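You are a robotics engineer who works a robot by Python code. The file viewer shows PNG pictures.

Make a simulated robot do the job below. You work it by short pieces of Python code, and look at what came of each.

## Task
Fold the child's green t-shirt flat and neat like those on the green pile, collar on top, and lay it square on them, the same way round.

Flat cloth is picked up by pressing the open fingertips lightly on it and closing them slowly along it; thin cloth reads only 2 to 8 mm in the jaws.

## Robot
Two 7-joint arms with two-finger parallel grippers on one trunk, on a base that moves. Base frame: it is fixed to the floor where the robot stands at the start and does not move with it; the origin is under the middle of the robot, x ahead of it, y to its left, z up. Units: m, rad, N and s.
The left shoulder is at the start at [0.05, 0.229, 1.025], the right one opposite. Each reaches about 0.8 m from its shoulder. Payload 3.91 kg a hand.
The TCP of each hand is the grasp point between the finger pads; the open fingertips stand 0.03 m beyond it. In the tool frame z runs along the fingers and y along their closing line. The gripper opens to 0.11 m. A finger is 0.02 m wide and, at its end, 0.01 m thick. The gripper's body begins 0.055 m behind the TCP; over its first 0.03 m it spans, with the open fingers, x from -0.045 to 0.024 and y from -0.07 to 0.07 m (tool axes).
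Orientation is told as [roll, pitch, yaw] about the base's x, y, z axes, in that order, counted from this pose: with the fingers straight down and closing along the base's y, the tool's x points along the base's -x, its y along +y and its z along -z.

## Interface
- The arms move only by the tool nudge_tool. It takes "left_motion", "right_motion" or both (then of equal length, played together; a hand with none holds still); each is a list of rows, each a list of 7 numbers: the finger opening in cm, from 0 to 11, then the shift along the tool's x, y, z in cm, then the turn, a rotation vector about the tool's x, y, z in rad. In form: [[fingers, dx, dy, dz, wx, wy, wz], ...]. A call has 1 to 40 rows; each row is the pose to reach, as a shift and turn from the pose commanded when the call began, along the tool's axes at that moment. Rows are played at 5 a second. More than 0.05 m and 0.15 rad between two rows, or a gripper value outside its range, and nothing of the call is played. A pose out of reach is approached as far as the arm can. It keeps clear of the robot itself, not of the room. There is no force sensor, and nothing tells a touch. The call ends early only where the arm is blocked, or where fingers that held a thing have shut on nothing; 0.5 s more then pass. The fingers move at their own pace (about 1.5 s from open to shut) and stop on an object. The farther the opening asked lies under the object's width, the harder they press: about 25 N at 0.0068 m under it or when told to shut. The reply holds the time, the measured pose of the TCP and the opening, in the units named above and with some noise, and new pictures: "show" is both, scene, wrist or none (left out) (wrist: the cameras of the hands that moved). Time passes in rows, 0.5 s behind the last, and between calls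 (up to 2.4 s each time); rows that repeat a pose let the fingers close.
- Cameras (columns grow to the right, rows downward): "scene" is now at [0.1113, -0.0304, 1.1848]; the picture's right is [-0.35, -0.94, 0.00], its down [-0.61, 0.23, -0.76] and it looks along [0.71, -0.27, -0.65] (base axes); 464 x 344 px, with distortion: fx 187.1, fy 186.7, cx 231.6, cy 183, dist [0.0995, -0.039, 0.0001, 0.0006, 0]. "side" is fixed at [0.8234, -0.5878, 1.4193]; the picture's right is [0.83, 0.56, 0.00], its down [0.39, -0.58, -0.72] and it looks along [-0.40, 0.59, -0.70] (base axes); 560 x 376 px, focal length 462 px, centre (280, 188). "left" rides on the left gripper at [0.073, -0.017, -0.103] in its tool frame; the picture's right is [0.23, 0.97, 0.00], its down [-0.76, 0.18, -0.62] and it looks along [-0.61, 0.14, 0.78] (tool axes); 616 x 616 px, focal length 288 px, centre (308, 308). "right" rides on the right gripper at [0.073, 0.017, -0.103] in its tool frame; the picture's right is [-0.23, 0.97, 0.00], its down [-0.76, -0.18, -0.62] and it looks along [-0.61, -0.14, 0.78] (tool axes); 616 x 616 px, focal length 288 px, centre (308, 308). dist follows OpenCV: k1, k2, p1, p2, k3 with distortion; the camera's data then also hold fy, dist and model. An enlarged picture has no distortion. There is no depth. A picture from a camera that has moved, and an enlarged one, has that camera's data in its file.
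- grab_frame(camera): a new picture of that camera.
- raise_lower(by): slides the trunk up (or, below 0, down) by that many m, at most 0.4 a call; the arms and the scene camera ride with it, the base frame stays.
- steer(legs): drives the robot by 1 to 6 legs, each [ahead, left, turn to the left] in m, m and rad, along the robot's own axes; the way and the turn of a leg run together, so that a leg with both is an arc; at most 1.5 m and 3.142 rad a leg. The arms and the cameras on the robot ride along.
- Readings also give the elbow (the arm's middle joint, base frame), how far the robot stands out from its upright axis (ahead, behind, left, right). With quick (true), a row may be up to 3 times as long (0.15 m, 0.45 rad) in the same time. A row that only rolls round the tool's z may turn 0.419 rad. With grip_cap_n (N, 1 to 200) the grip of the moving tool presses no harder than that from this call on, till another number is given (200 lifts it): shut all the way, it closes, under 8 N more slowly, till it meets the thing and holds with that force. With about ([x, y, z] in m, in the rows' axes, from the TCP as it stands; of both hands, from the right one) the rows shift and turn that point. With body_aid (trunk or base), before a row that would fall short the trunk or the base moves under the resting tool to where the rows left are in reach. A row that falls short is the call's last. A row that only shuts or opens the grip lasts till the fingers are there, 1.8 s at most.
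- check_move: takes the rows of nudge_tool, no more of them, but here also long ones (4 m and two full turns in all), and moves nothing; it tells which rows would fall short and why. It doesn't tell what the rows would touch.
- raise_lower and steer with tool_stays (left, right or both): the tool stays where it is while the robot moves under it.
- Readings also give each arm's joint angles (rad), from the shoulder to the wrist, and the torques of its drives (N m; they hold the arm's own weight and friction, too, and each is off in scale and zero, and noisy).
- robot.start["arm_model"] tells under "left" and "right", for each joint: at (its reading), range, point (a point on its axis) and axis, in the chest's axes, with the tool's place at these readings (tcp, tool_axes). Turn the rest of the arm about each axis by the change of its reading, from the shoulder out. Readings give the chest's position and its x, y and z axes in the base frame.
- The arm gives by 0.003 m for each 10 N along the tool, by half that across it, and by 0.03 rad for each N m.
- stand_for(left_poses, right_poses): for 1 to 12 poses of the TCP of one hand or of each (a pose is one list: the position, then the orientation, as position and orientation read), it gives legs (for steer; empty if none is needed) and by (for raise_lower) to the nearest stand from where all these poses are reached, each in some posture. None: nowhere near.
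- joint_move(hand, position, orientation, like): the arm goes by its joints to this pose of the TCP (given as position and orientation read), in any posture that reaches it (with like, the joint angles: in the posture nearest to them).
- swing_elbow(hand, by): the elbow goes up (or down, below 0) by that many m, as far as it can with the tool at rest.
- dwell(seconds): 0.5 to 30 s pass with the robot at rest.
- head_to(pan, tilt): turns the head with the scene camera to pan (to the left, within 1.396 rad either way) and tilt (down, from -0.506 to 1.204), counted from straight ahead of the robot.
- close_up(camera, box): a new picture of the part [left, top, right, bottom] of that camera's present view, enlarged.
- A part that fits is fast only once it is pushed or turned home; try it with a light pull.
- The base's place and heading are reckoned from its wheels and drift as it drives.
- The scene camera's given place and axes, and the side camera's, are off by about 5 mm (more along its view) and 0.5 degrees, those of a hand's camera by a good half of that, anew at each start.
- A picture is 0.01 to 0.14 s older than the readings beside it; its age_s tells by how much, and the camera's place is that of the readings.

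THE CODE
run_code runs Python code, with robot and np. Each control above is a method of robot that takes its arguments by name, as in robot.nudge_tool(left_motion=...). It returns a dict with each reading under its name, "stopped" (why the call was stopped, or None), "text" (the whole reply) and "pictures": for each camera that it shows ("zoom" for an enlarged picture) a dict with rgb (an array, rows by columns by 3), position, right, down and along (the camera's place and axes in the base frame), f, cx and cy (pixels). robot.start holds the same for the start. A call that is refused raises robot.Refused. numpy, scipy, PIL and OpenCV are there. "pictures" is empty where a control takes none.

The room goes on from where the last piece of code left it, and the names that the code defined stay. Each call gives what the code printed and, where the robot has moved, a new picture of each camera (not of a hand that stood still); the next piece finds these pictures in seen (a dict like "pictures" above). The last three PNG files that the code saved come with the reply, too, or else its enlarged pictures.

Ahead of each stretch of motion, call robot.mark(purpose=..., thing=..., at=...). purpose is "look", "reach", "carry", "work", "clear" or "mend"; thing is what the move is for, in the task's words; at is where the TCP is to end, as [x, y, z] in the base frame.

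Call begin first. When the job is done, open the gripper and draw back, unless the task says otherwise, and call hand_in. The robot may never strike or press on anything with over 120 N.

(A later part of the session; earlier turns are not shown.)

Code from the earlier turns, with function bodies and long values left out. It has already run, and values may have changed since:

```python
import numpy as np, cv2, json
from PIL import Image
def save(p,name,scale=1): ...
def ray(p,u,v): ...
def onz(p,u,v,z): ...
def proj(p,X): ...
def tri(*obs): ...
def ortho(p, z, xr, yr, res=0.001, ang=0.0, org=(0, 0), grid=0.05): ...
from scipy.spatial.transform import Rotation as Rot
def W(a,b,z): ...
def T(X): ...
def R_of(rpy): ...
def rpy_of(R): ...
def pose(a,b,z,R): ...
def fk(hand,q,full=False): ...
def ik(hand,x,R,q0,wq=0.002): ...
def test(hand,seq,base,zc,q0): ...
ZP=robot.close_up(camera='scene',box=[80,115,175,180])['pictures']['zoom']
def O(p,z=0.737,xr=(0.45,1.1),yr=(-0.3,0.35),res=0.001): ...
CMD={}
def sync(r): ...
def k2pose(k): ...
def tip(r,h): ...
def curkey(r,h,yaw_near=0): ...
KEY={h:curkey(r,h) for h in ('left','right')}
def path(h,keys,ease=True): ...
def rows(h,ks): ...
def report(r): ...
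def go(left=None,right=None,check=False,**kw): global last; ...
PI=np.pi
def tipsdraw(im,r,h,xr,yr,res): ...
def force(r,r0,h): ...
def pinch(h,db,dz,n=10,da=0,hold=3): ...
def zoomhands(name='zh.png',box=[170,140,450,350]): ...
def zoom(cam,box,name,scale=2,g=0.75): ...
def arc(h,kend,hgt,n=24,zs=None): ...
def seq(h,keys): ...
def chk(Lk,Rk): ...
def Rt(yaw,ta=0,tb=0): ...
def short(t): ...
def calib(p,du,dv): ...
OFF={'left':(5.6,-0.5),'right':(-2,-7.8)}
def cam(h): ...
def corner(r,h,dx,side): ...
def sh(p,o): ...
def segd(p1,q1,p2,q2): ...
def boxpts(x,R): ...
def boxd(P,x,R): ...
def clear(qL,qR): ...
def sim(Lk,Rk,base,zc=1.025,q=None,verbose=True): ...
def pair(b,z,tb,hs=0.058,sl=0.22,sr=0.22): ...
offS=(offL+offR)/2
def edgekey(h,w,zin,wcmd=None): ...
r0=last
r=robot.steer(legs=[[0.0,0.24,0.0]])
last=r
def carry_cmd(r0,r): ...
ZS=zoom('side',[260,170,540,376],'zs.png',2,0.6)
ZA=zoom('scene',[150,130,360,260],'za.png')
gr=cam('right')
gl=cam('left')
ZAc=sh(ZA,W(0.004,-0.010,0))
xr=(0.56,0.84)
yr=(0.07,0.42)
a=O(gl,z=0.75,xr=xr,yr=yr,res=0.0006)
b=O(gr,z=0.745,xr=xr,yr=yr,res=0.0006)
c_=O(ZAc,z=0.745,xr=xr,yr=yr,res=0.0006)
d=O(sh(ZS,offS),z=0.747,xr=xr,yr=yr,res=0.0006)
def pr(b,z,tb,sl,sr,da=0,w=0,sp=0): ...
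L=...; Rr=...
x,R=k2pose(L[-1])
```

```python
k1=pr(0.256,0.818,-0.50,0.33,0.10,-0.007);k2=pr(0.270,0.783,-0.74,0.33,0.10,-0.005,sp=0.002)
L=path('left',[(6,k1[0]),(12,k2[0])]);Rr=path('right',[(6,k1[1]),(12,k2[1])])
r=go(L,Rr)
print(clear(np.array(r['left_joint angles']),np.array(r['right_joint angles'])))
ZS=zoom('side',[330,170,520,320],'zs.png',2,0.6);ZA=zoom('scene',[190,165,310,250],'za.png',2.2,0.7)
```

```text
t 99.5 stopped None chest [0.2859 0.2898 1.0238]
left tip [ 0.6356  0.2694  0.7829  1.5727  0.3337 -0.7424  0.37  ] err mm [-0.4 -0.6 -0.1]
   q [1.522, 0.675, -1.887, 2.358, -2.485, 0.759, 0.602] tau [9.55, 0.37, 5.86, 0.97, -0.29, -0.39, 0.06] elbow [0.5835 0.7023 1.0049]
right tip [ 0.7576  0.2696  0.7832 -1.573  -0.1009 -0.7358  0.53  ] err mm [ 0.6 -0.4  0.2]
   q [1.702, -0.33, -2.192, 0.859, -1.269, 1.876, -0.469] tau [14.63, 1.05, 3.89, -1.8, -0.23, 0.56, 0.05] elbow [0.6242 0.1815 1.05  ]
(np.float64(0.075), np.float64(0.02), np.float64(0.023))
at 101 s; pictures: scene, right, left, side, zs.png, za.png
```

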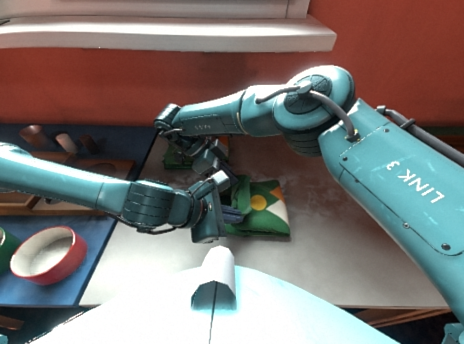

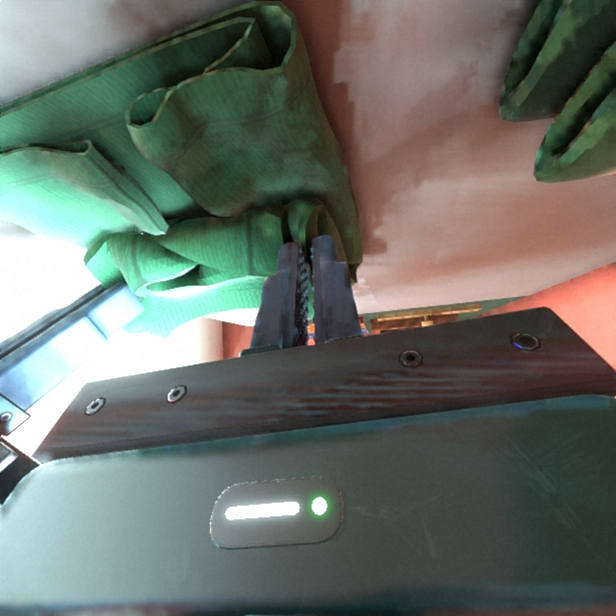

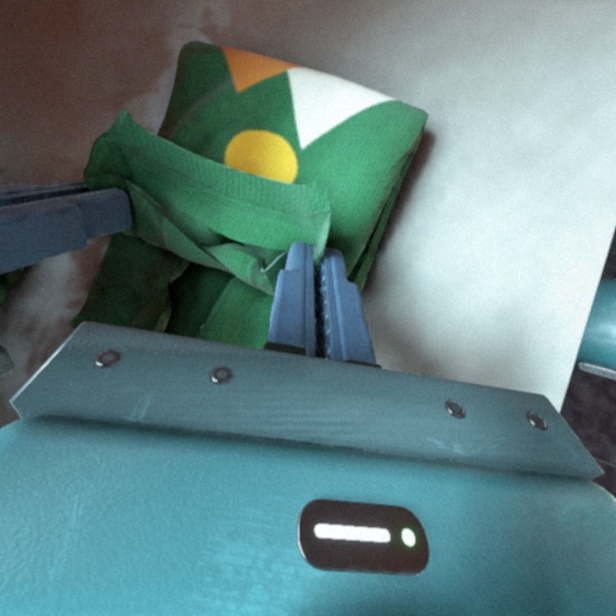

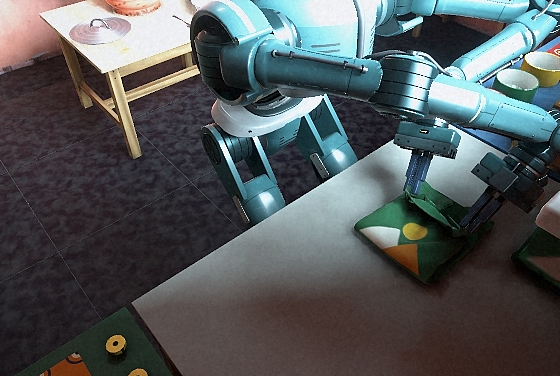

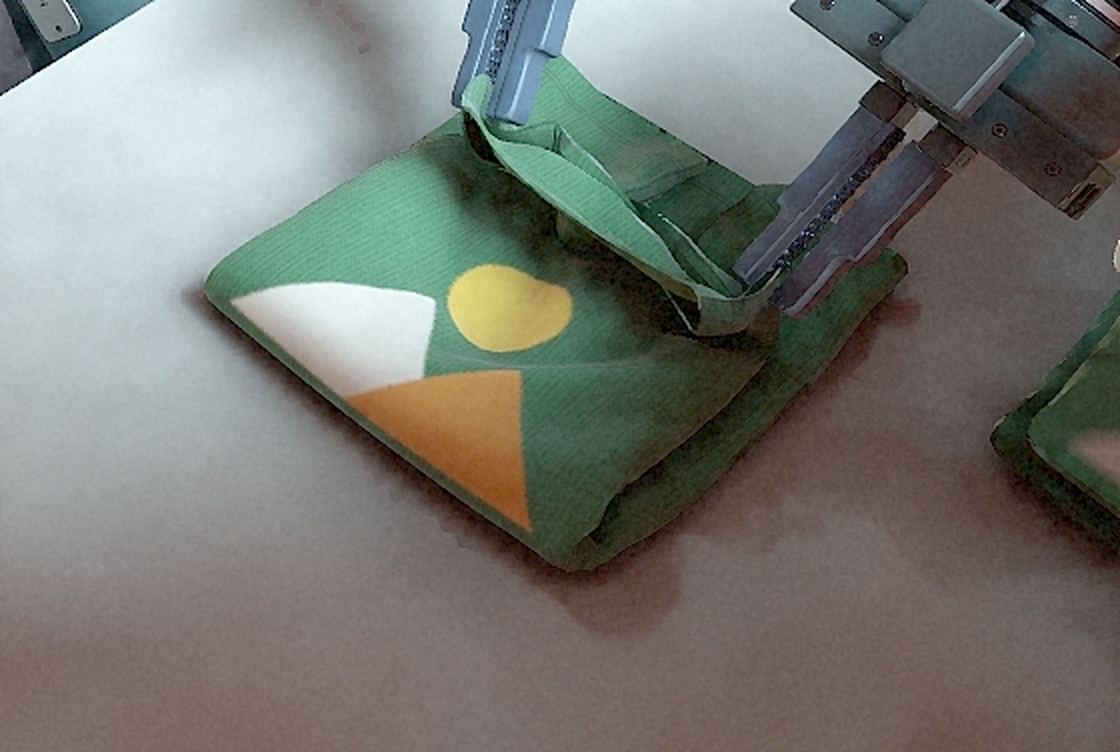

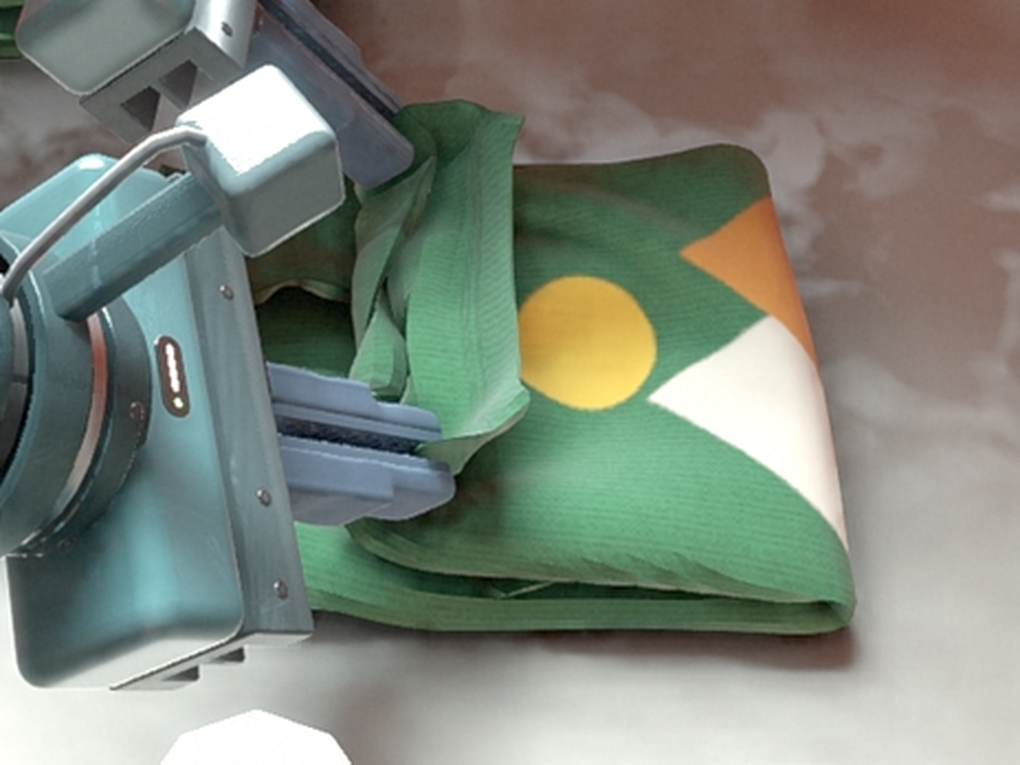

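```python
robot.mark(purpose='clear',thing='green t-shirt',at=list(W(0.70,0.335,0.81)))
ks=[(0.270,0.783,-0.74,0.9,0.002),(0.271,0.783,-0.74,0.9,0.002),(0.277,0.784,-0.71,0.9,0.003),(0.286,0.785,-0.67,0.9,0.004),(0.296,0.785,-0.62,0.9,0.005),(0.306,0.784,-0.57,0.9,0.006),(0.316,0.783,-0.52,1.3,0.007),(0.326,0.783,-0.47,1.8,0.008),(0.335,0.785,-0.42,2.2,0.009),(0.342,0.790,-0.38,2.2,0.010),(0.346,0.796,-0.35,2.2,0.010)]
P=[pr(b,z,tb,0.33,0.10,-0.005,w,sp) for b,z,tb,w,sp in ks]
L=np.array([p[0] for p in P]);Rr=np.array([p[1] for p in P])
c=go(L,Rr,check=True)
if 'short' not in c['text']:
    r=go(L,Rr)
    ZS=zoom('side',[330,170,520,320],'zs.png',2,0.6);ZA=zoom('scene',[190,165,310,250],'za.png',2.2,0.7)
```

```text
left rows 11 max step 0.009 0.050
right rows 11 max step 0.009 0.050
every row is in reach
t 108.5 stopped None chest [0.2859 0.2898 1.0256]
left tip [ 0.6275  0.3453  0.7962  1.5733  0.3268 -0.3442  2.22  ] err mm [-0.5 -0.7  0.2]
   q [1.833, 0.672, -1.972, 2.433, -2.058, 1.014, 0.391] tau [8.41, -0.65, 5.3, -1.02, -0.38, -0.11, 0.07] elbow [0.5774 0.7016 1.0839]
right tip [ 0.7654  0.3455  0.7961 -1.5717 -0.1003 -0.3469  2.22  ] err mm [ 0.4 -0.5  0.1]
   q [1.731, -0.298, -2.005, 0.829, -1.204, 1.686, -0.496] tau [14.12, 0.99, 4.51, -2.2, -0.01, 0.44, -0.01] elbow [0.6262 0.1736 1.064 ]
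at 109 s; pictures: scene, right, left, side, zs.png, za.png
```

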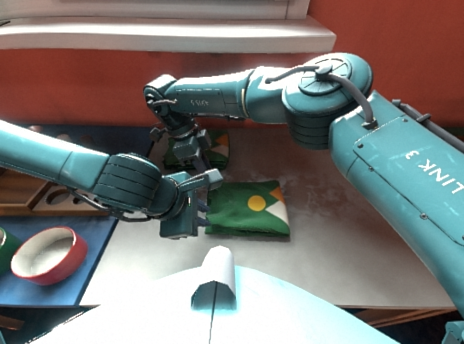

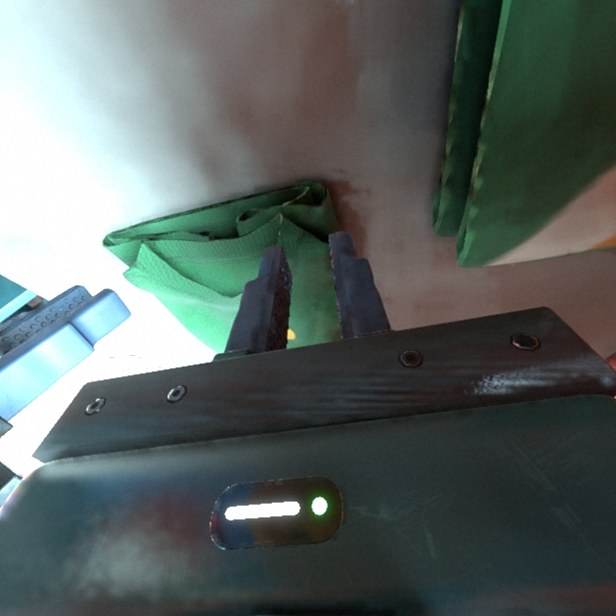

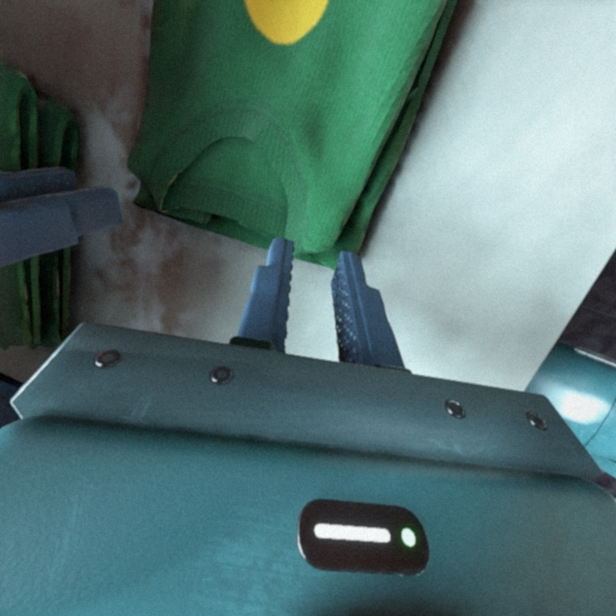

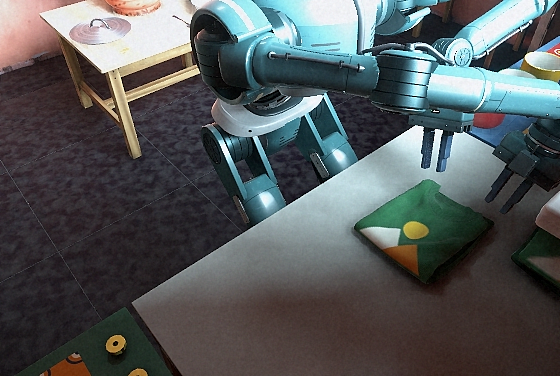

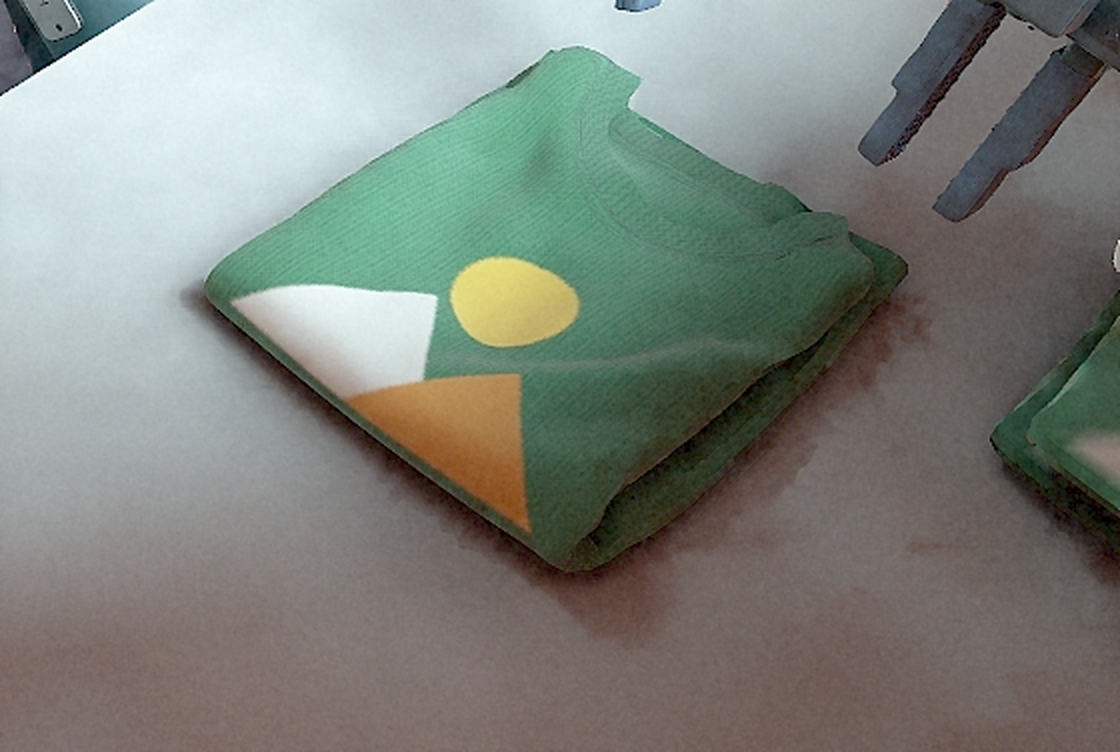

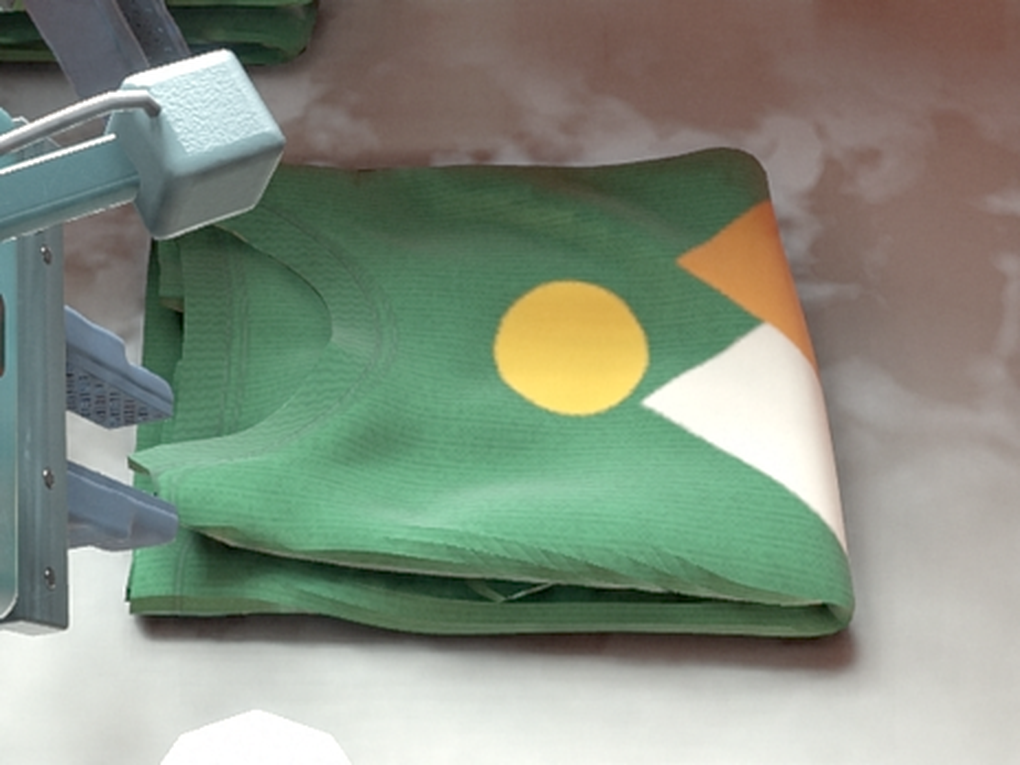

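```python
# tie the scene and side cameras to the fingertips at this stand
def fpt(r,h,dx,side,dy=0.0):
    R=R_of(r[h+'_orientation']);x=np.array(r[h+'_position'])+0.03*R[:,2];w=r[h+'_gripper_width']/2
    return x+R@np.array([dx,side*(w+dy),0])
for h in ('left','right'):
    for s in (-1,1):
        for dx in (-0.01,0.01):
            X=fpt(r,h,dx,s);print(h,s,dx,T(X),'side',proj(sh(ZS,offS),X)*2,'scene',proj(sh(ZA,W(0.004,-0.010,0)),X)*2.2)
ZAc=sh(ZA,W(0.004,-0.010,0));ZSc=sh(ZS,offS)
for nm,a,b in [('white peak',(643,403),(437,295)),('orange peak',(677,261),(520,374)),('valley',(765,323),(425,379)),('sun',(572,348),(514,302)),('neck bottom',(333,335),(645,222)),('near neck pt',(128,460),(641,78)),('near fold corner',(853,600),(206,285)),('white corner',(842,540),(230,299))]:
    X,e=tri((ZAc,a[0]/2.2,a[1]/2.2),(ZSc,b[0]/2,b[1]/2));print(nm,T(X),e)
gl=cam('left');gr=cam('right')
ZR=calib(zoom('right',[90,150,400,360],'zr.png',1.6,0.6),*OFF['right'])
xr=(0.56,0.84);yr=(0.07,0.42)
Image.fromarray(np.hstack([O(ZAc,z=0.755,xr=xr,yr=yr,res=0.0006),O(ZSc,z=0.755,xr=xr,yr=yr,res=0.0006)])).save('o1.png')
```

```text
left -1 -0.01 [0.638  0.356  0.7961] side [[645.9491  -7.4004]] scene [[ 96.2372 425.9807]]
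left -1 0.01 [0.638  0.3371 0.8029] side [[621.4326   0.3316]] scene [[162.7241 413.1175]]
left 1 -0.01 [0.617  0.3535 0.7894] side [[595.24   -18.9989]] scene [[ 98.9322 506.6234]]
left 1 0.01 [0.617  0.3347 0.7962] side [[570.3906 -11.5591]] scene [[166.8323 494.4808]]
right -1 -0.01 [0.7544 0.3365 0.8006] side [[880.6929 168.0151]] scene [[199.4208 107.4764]]
right -1 0.01 [0.7544 0.3553 0.7938] side [[903.0703 157.3136]] scene [[142.6798 121.4084]]
right 1 -0.01 [0.7765 0.3358 0.7985] side [[931.7661 206.6022]] scene [[207.5143  63.2758]]
right 1 0.01 [0.7765 0.3546 0.7917] side [[953.6328 195.1593]] scene [[152.4011  77.2257]]
white peak [0.6713 0.1976 0.759 ] [0.0008, 0.0008]
orange peak [0.7185 0.1833 0.7689] [0.0008, 0.0008]
valley [0.697  0.158  0.7656] [0.0008, 0.0008]
sun [0.6917 0.2175 0.7584] [0.0009, 0.0009]
neck bottom [0.6975 0.2921 0.7552] [0.0013, 0.0013]
near neck pt [0.6494 0.3522 0.7594] [0.0002, 0.0002]
near fold corner [0.6099 0.1422 0.7512] [0.0028, 0.0028]
white corner [0.6243 0.1421 0.7563] [0.0049, 0.0049]
at 109 s; pictures: zr.png, o1.png
```

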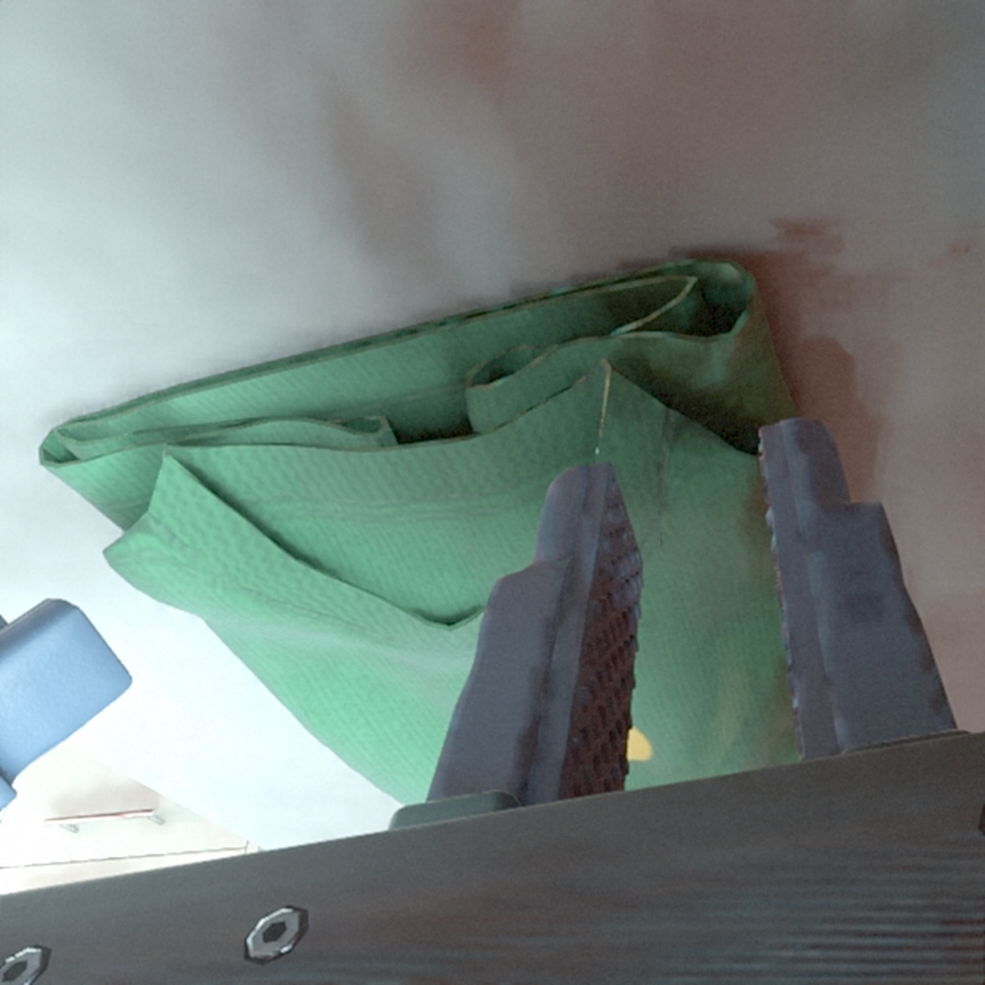

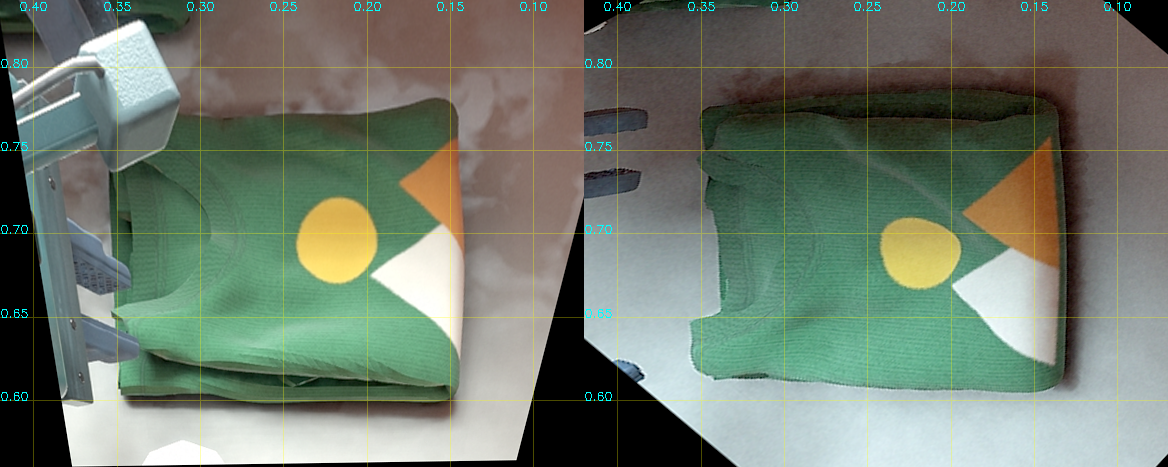

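```python
TA=0.6;AG=0.708
def endkey(h,w,zin,wcmd=None,ag=None):
    ag=AG if ag is None else ag
    if h=='right':
        s=min(0.2,np.arcsin(0.0048/(w+0.01)));return [ag,BR-w/2*np.cos(s),zin-w/2*np.sin(s),0,TA,s,100*(w if wcmd is None else wcmd)]
    s=min(0.13,np.arcsin(0.0015/(w+0.01))+0.0);return [ag,BL+w/2*np.cos(s),zin-w/2*np.sin(s),0,TA,-s,100*(w if wcmd is None else wcmd)]
BL,BR=0.308,0.166
kl=endkey('left',0.037,0.783);kr=endkey('right',0.040,0.790)
L=path('left',[(6,[0.635,0.350,0.803,PI/2-0.15,0.35,-0.28,2.6]),(14,[0.68,0.337,0.80,0.6,0.48,-0.14,3.7]),(22,kl)])
Rr=path('right',[(6,[0.762,0.265,0.812,-PI/2+0.1,-0.06,-0.12,2.6]),(14,[0.73,0.165,0.806,-0.7,0.28,0.07,4.0]),(22,kr)])
go(L,Rr,check=True)
base=T(last['chest position'])[:2]
idx=[2,5,8,11,14,17,21]
q=sim(list(L[idx])+[endkey('left',w,0.748) for w in (0.037,0.008)],list(Rr[idx])+[endkey('right',w,0.751) for w in (0.04,0.008)],base)
q=sim([[0.93,0.47,0.83,0,TA,-0.2,0],[0.93,0.475,0.785,0,TA,-0.13,0]],[[0.93,0.33,0.83,0,TA,0.25,0],[0.93,0.325,0.785,0,TA,0.2,0]],base,q=q)
for uv in [(42,455),(400,300),(690,262),(750,275)]:
    print(T(onz(ZR,uv[0]/1.6,uv[1]/1.6,0.741)))
for uv in [(388,418),(470,380),(430,447)]:
    print([T(onz(ZR,uv[0]/1.6,uv[1]/1.6,z)) for z in (0.748,0.755)])
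```

```text
left rows 22 max step 0.007 0.134
right rows 22 max step 0.020 0.129
every row is in reach
[0.63 0.35 0.8 ] err [np.float64(0.0), np.float64(0.0)] clear (np.float64(0.11), np.float64(0.031), np.float64(0.072)) wr [0.56 0.41 1.  ] [0.78 0.37 1.02] 
      [ 1.86  0.68 -1.98  2.44 -2.04  1.03  0.35] [ 1.79 -0.13 -1.96  1.07 -1.21  1.59 -0.48]
[0.64 0.35 0.8 ] err [np.float64(0.0), np.float64(0.0)] clear (np.float64(0.125), np.float64(0.046), np.float64(0.084)) wr [0.56 0.41 1.  ] [0.78 0.29 1.03] 
      [ 1.9   0.64 -1.99  2.43 -2.01  1.06  0.25] [ 1.83  0.15 -1.93  1.38 -1.24  1.46 -0.53]
[0.65 0.35 0.8 ] err [np.float64(0.0), np.float64(0.0)] clear (np.float64(0.128), np.float64(0.012), np.float64(0.057)) wr [0.57 0.39 1.  ] [0.75 0.23 1.03] 
      [ 1.94  0.57 -2.03  2.38 -2.01  1.07  0.03] [ 1.86  0.38 -1.93  1.65 -1.36  1.33 -0.68]
[0.67 0.34 0.8 ] err [np.float64(0.0), np.float64(0.0)] clear (np.float64(0.126), np.float64(0.015), np.float64(0.057)) wr [0.57 0.38 1.  ] [0.7  0.17 1.02] 
      [ 2.    0.46 -2.09  2.32 -2.03  1.06 -0.29] [ 1.9   0.6  -1.96  1.94 -1.56  1.2  -0.91]
[0.68 0.34 0.8 ] err [np.float64(0.0), np.float64(0.0)] clear (np.float64(0.119), np.float64(0.032), np.float64(0.055)) wr [0.58 0.36 0.99] [0.66 0.15 1.01] 
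      [ 2.04  0.36 -2.14  2.27 -2.04  1.06 -0.54] [ 1.92  0.71 -2.02  2.13 -1.78  1.13 -1.07]
[0.7  0.33 0.79] err [np.float64(0.0), np.float64(0.0)] clear (np.float64(0.107), np.float64(0.044), np.float64(0.079)) wr [0.58 0.34 0.98] [0.61 0.13 0.99] 
      [ 2.07  0.25 -2.21  2.22 -2.08  1.06 -0.77] [ 1.94  0.76 -2.1   2.29 -2.07  1.11 -1.19]
[0.71 0.33 0.78] err [np.float64(0.0), np.float64(0.0)] clear (np.float64(0.101), np.float64(0.044), np.float64(0.076)) wr [0.58 0.33 0.96] [0.58 0.13 0.97] 
      [ 2.08  0.16 -2.26  2.19 -2.11  1.05 -0.93] [ 1.93  0.77 -2.19  2.38 -2.33  1.13 -1.27]
[0.71 0.33 0.75] err [np.float64(0.0), np.float64(0.0)] clear (np.float64(0.101), np.float64(0.044), np.float64(0.076)) wr [0.58 0.33 0.93] [0.58 0.13 0.93] 
      [ 1.99  0.13 -2.3   2.15 -2.22  1.07 -0.86] [ 1.81  0.74 -2.23  2.34 -2.47  1.12 -1.21]
[0.71 0.31 0.75] err [np.float64(0.0), np.float64(0.0)] clear (np.float64(0.091), np.float64(0.024), np.float64(0.063)) wr [0.58 0.33 0.93] [0.58 0.13 0.93] 
      [ 1.97  0.13 -2.28  2.14 -2.25  1.05 -0.83] [ 1.78  0.77 -2.2   2.34 -2.52  1.06 -1.16]
[0.93 0.47 0.83] err [np.float64(0.0001), np.float64(0.0001)] clear (np.float64(0.103), np.float64(0.025), np.float64(0.073)) wr [0.81 0.51 1.01] [0.81 0.29 1.01] 
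      [ 1.9   0.63 -2.13  1.52 -1.7   0.71 -2.07] [ 1.68  0.14 -1.81  1.23 -1.9   0.95 -1.8 ]
[0.93 0.48 0.78] err [np.float64(0.0), np.float64(0.0)] clear (np.float64(0.097), np.float64(0.027), np.float64(0.07)) wr [0.81 0.5  0.97] [0.81 0.29 0.96] 
      [ 1.84  0.59 -2.18  1.5  -1.82  0.69 -1.99] [ 1.62  0.11 -1.86  1.2  -1.97  0.92 -1.77]
[0.5993 0.333  0.741 ]
[0.7082 0.3539 0.741 ]
[0.7668 0.3488 0.741 ]
[0.7774 0.3433 0.741 ]
[array([0.6936, 0.331 , 0.748 ]), array([0.6986, 0.3373, 0.755 ])]
[array([0.7163, 0.337 , 0.748 ]), array([0.7202, 0.343 , 0.755 ])]
[array([0.6982, 0.3204, 0.748 ]), array([0.7029, 0.3272, 0.755 ])]
at 109 s; pictures: scene, side
```

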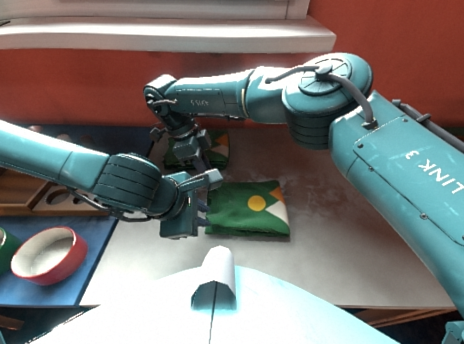

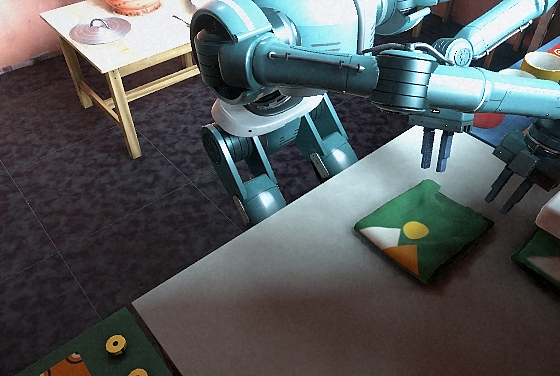

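```python
GR_pile=gr;GL_pile=gl
L=path('left',[(6,[0.632,0.356,0.803,1.1,0.38,-0.28,2.6]),(14,[0.68,0.340,0.80,0.35,0.52,-0.14,3.7]),(22,kl)])
Rr=path('right',[(6,[0.764,0.245,0.812,-PI/2+0.05,-0.06,-0.1,2.6]),(14,[0.735,0.152,0.806,-0.7,0.26,0.08,4.0]),(22,kr)])
c=go(L,Rr,check=True)
q={h:np.array(last[h+'_joint angles']) for h in ('left','right')};m=[]
for i in range(0,22):
    q=sim([L[i]],[Rr[i]],base,q=q,verbose=False);m.append(min(clear(q['left'],q['right'])))
print(np.array(m))
if 'short' not in c['text'] and min(m)>0.018:
    robot.mark(purpose='reach',thing='folded green t-shirt (collar end and fold end)',at=list(W(0.691,0.326,0.773)))
    r=go(L,Rr)
    ZS=zoom('side',[330,170,560,330],'zs.png',2,0.6);ZPn=zoom('scene',[150,115,250,185],'zp.png',2.4,0.6);zoomhands(box=[130,100,490,360])
```

```text
left rows 22 max step 0.008 0.116
right rows 22 max step 0.024 0.139
every row is in reach
[0.034 0.034 0.037 0.044 0.057 0.056 0.052 0.046 0.041 0.039 0.044 0.043 0.038 0.035 0.034 0.042 0.056 0.05  0.046 0.044 0.044 0.044]
t 113.6 stopped None chest [0.2858 0.2896 1.0251]
left tip [ 0.7078  0.3259  0.7824  0.0035  0.5955 -0.0312  3.52  ] err mm [-0.2 -0.6 -0. ]
   q [2.093, 0.141, -2.258, 2.171, -2.098, 1.033, -0.93] tau [10.19, 1.9, 4.6, -2.05, -0.3, 0.41, -0.01] elbow [0.6065 0.5519 1.168 ]
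right tip [0.7073 0.1456 0.7876 0.0027 0.6013 0.1023 4.11  ] err mm [-0.7 -0.5 -0.5]
   q [1.934, 0.789, -2.203, 2.4, -2.342, 1.133, -1.253] tau [9.69, -1.03, 5.71, 0.72, -0.47, 0.14, 0.03] elbow [ 0.5611 -0.1444  1.0959]
at 114 s; pictures: scene, right, left, side, zs.png, zp.png, zh.png
```

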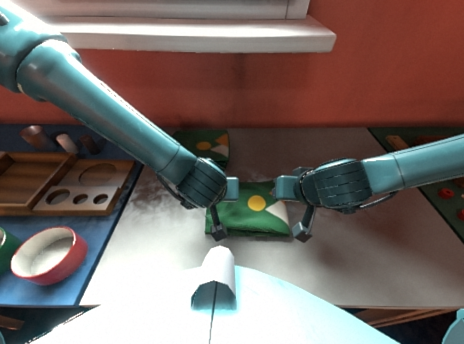

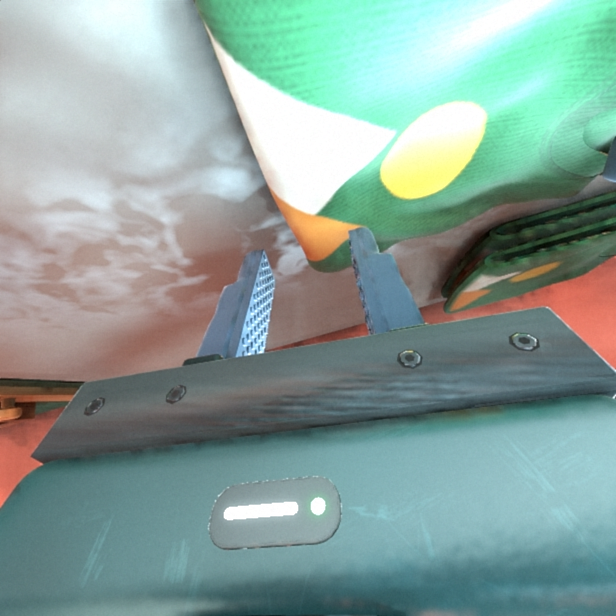

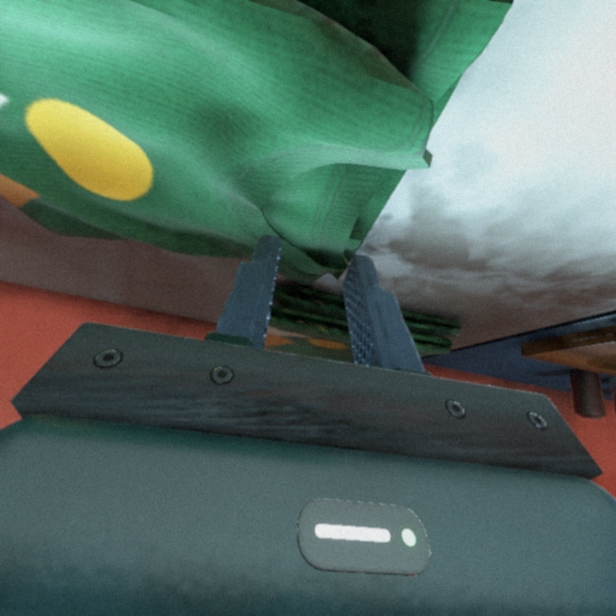

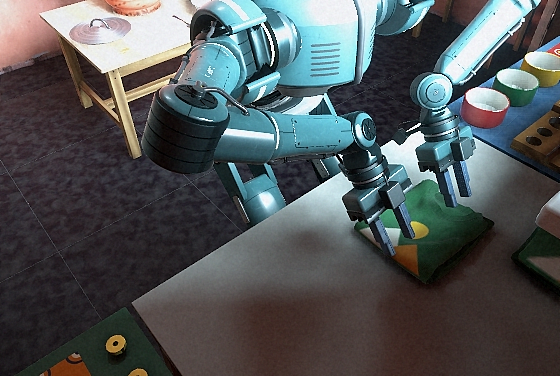

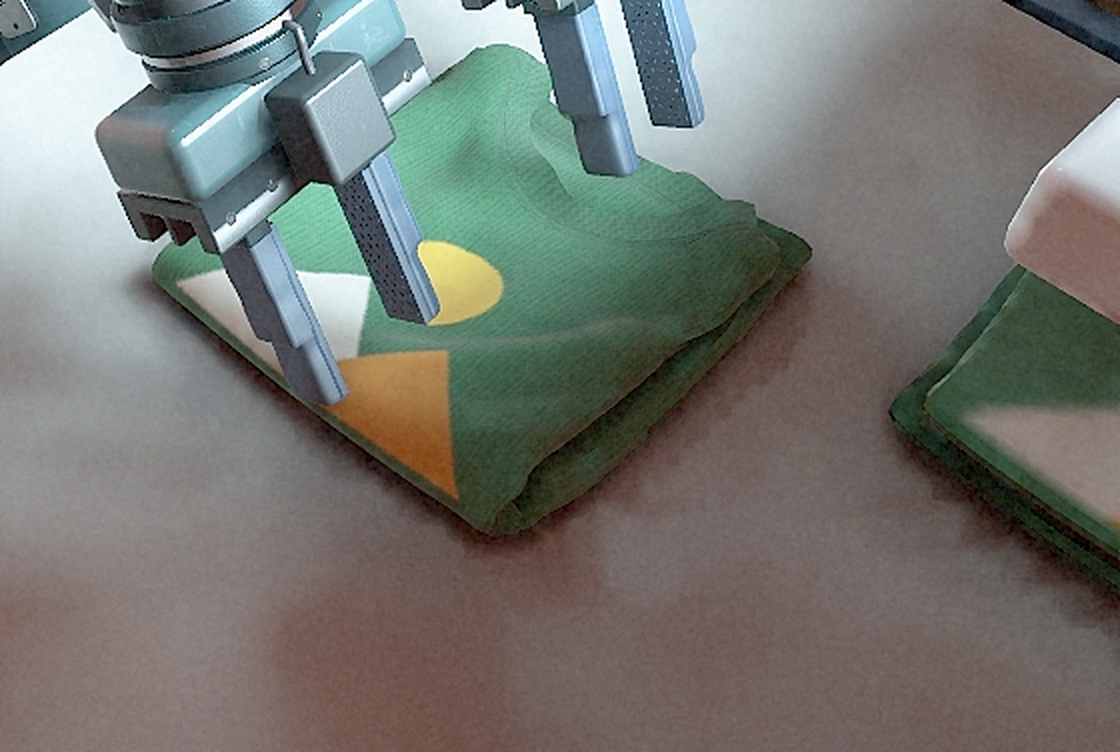

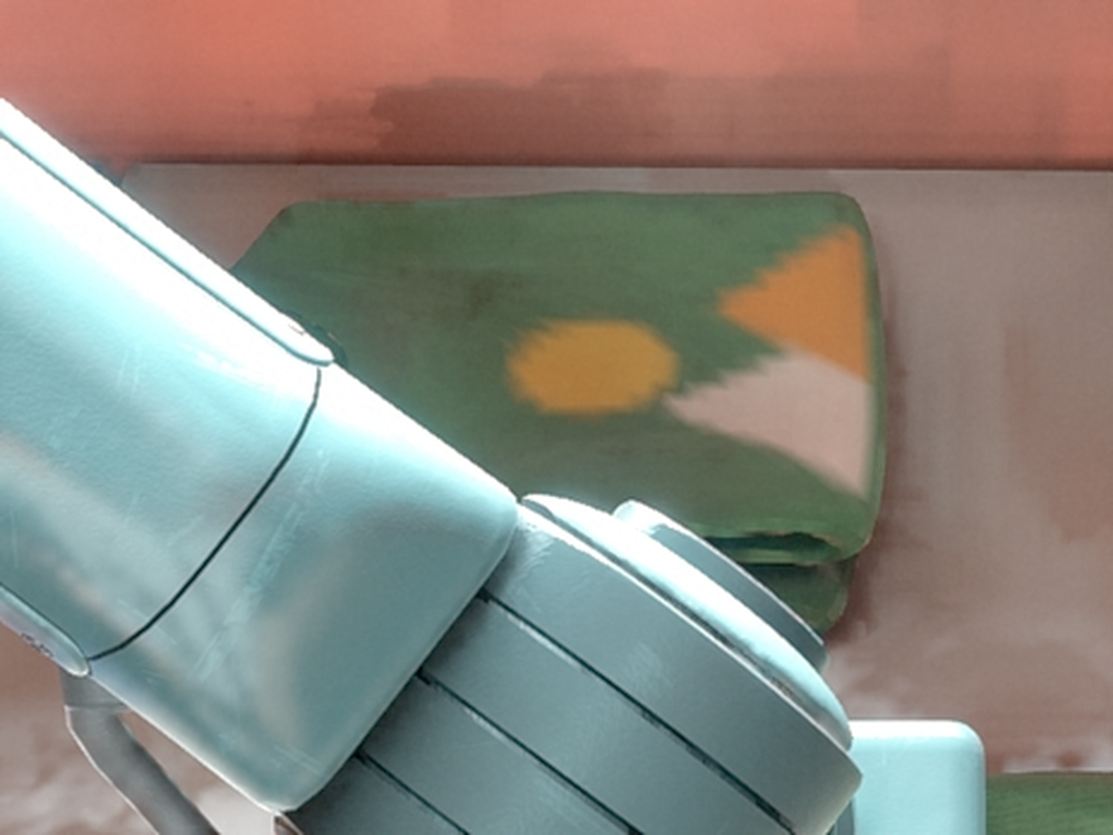

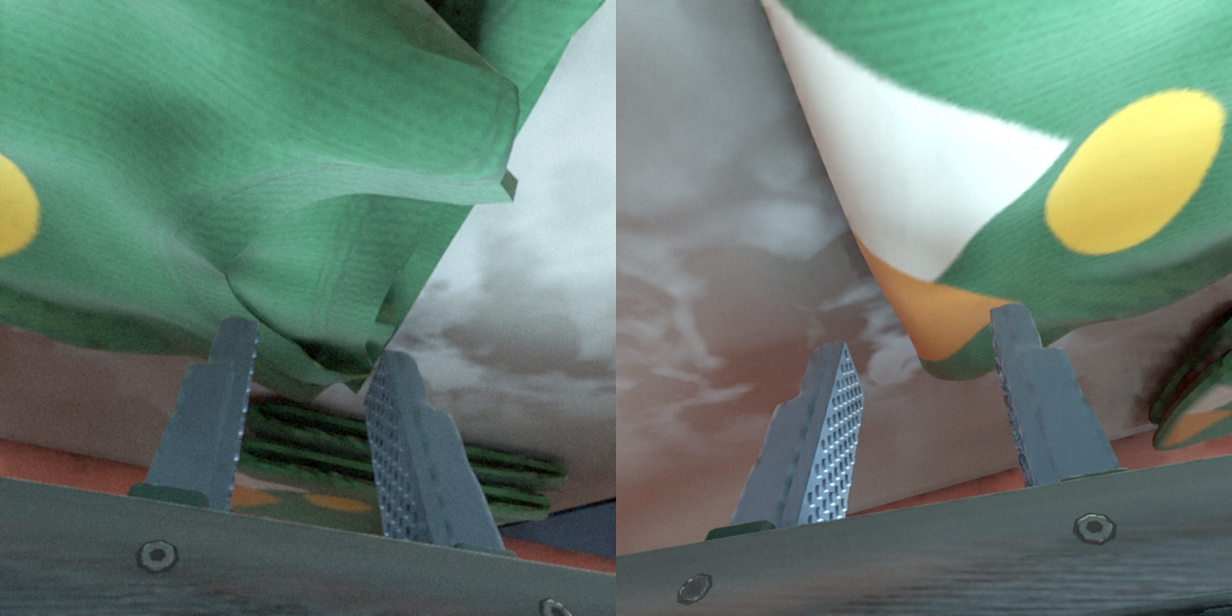

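```python
obs=[((348,396),fpt(r,'right',-0.01,-1)),((426,324),fpt(r,'right',-0.01,1)),((384,310),fpt(r,'right',0.01,1)),((638,170),fpt(r,'left',-0.01,-1)),((692,127),fpt(r,'left',-0.01,1)),((651,125),fpt(r,'left',0.01,1))]
offs=[]
for uv,X in obs:
    o,d=ray(ZS,uv[0]/2,uv[1]/2);e=(X-o)-d*((X-o)@d);offs.append(e);print(T(X),T(e))
offS2=np.mean(offs,0);print(T(offS),T(offS2))
ZSc=sh(ZS,offS2);ZPc=sh(ZPn,W(0.004,-0.010,0));ZP1=sh(ZP,W(0.004,-0.010,0))
print('white corner',[ (T(x),e) for x,e in [tri((ZPc,866/2.4,500/2.4),(ZSc,960/2,412/2)),tri((ZPc,866/2.4,500/2.4),(ZP1,895/2.5,552/2.5))]])
for nm,a,b in [('white peak',(664,402),(706,448)),('orange peak',(718,305),(815,335)),('orange corner',(855,226),(1002,241)),('sun',(592,366),(642,402)),('far left',(292,203),(368,215))]:
    X,e=tri((ZPc,a[0]/2.4,a[1]/2.4),(ZP1,b[0]/2.5,b[1]/2.5));print(nm,T(X),e)
xr=(0.79,1.07);yr=(0.25,0.58)
gl=cam('left');gr=cam('right')
a=O(ZP1,z=0.776,xr=xr,yr=yr,res=0.0006);b=O(ZPc,z=0.776,xr=xr,yr=yr,res=0.0006)
c_=O(ZSc,z=0.772,xr=xr,yr=yr,res=0.0006);d=O(GR_pile,z=0.772,xr=xr,yr=yr,res=0.0006)
Image.fromarray(np.vstack([np.hstack([a,b]),np.hstack([c_,d])])).save('o1.png')
xr=(0.62,0.80)
a=tipsdraw(O(gl,z=0.742,xr=xr,yr=(0.24,0.42),res=0.0003),r,'left',xr,(0.24,0.42),0.0003)
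b=tipsdraw(O(gr,z=0.752,xr=xr,yr=(0.06,0.24),res=0.0003),r,'right',xr,(0.06,0.24),0.0003)
Image.fromarray(np.hstack([a,b])).save('o2.png')
```

```text
[0.7156 0.1246 0.7912] [ 0.0063  0.003  -0.0002]
[0.7155 0.1655 0.7953] [ 0.0069  0.0006 -0.0022]
[0.699  0.1666 0.784 ] [ 0.0089  0.0003 -0.0035]
[0.7161 0.3085 0.7886] [0.0079 0.0055 0.0025]
[0.716  0.3437 0.7874] [0.0077 0.0036 0.0008]
[0.6994 0.3433 0.7762] [0.0071 0.0034 0.0007]
[ 0.0062  0.0003 -0.0024] [ 0.0074  0.0027 -0.0003]
white corner [(array([0.8591, 0.3005, 0.7749]), [0.0021, 0.0021]), (array([0.8725, 0.2996, 0.7626]), [0.001, 0.001])]
white peak [0.9166 0.3631 0.7617] [0.0, 0.0]
orange peak [0.9698 0.3505 0.7596] [0.0002, 0.0002]
orange corner [1.0119 0.3071 0.7622] [0.0006, 0.0006]
sun [0.9367 0.3878 0.7606] [0.0006, 0.0006]
far left [1.0259 0.5011 0.7603] [0.0008, 0.0008]
at 114 s; pictures: o1.png, o2.png
```

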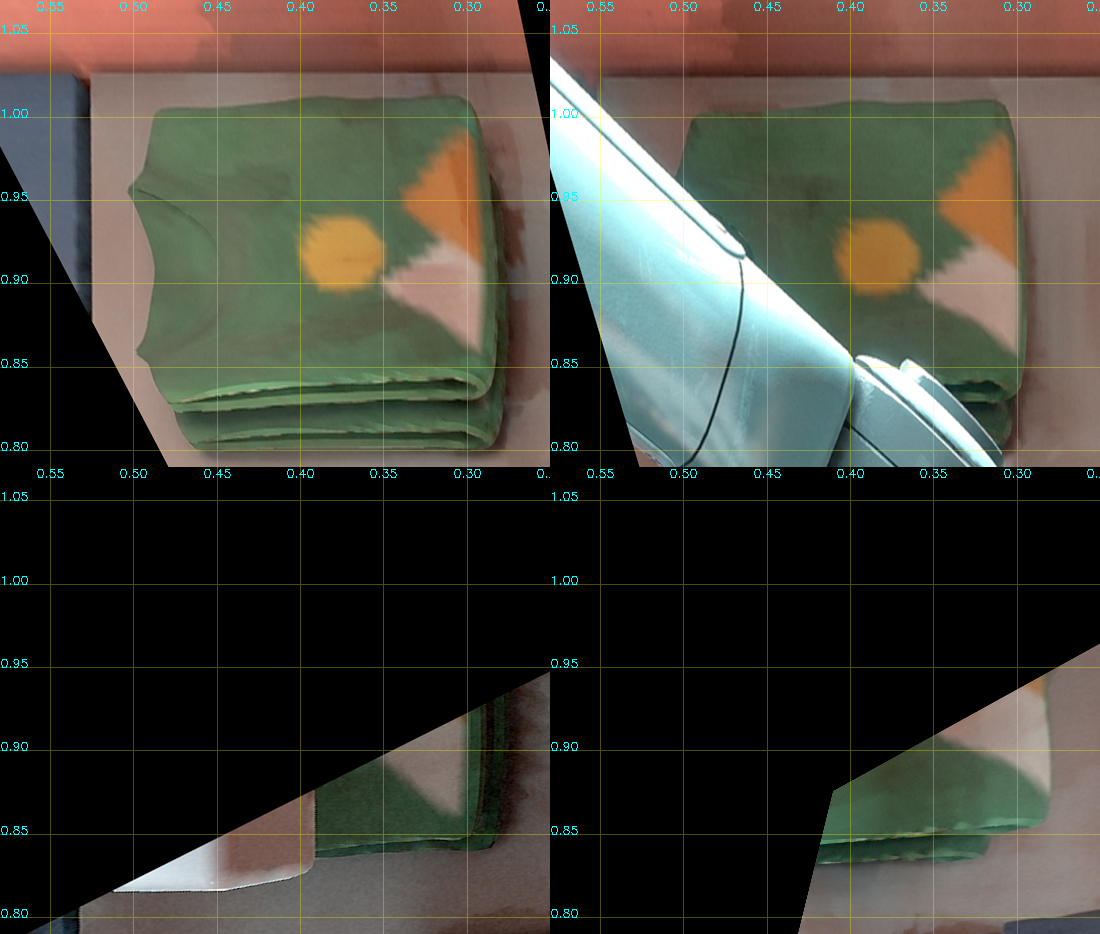

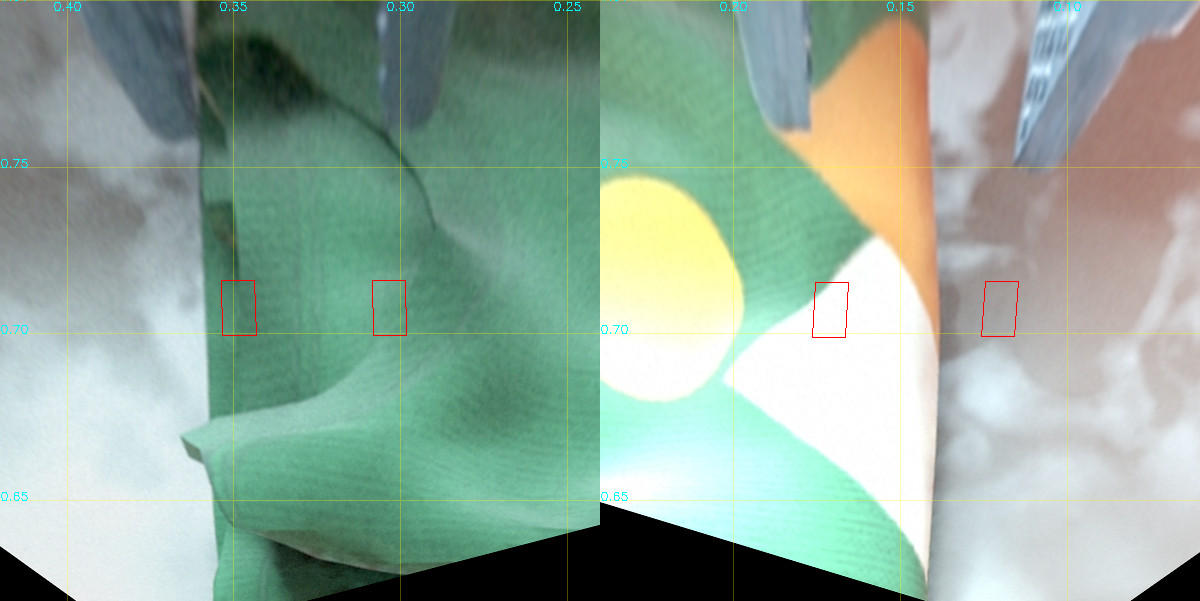

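```python
BL=0.311;BR=0.167
L=path('left',[(8,endkey('left',0.0352,0.7462))]);Rr=path('right',[(8,endkey('right',0.0411,0.7487))])
r=go(L,Rr)
lag={h:tip(r,h)[2]-KEY[h][2] for h in ('left','right')};print(lag)
zoomhands(box=[170,130,450,350]);ZS=zoom('side',[340,175,510,295],'zs.png',2,0.6)
```

```text
t 115.6 stopped None chest [0.285  0.2895 1.0252]
left tip [ 0.7078  0.3275  0.7489  0.0032  0.6026 -0.0369  3.54  ] err mm [-0.2 -1.1  3.3]
   q [1.997, 0.119, -2.307, 2.147, -2.222, 1.047, -0.859] tau [8.23, 1.61, 2.41, -0.79, 0.15, 0.03, -0.06] elbow [0.6199 0.5453 1.141 ]
right tip [ 0.7081  0.1463  0.7491 -0.0017  0.6033  0.0955  4.11  ] err mm [ 0.1 -0.2  2.3]
   q [1.77, 0.78, -2.189, 2.353, -2.487, 1.155, -1.229] tau [8.78, -1.21, 4.27, 1.2, 0.06, 0.1, -0.06] elbow [ 0.5717 -0.1412  1.0599]
{'left': np.float64(0.0032852353902317333), 'right': np.float64(0.002339541287174951)}
at 116 s; pictures: scene, right, left, side, zh.png, zs.png
```

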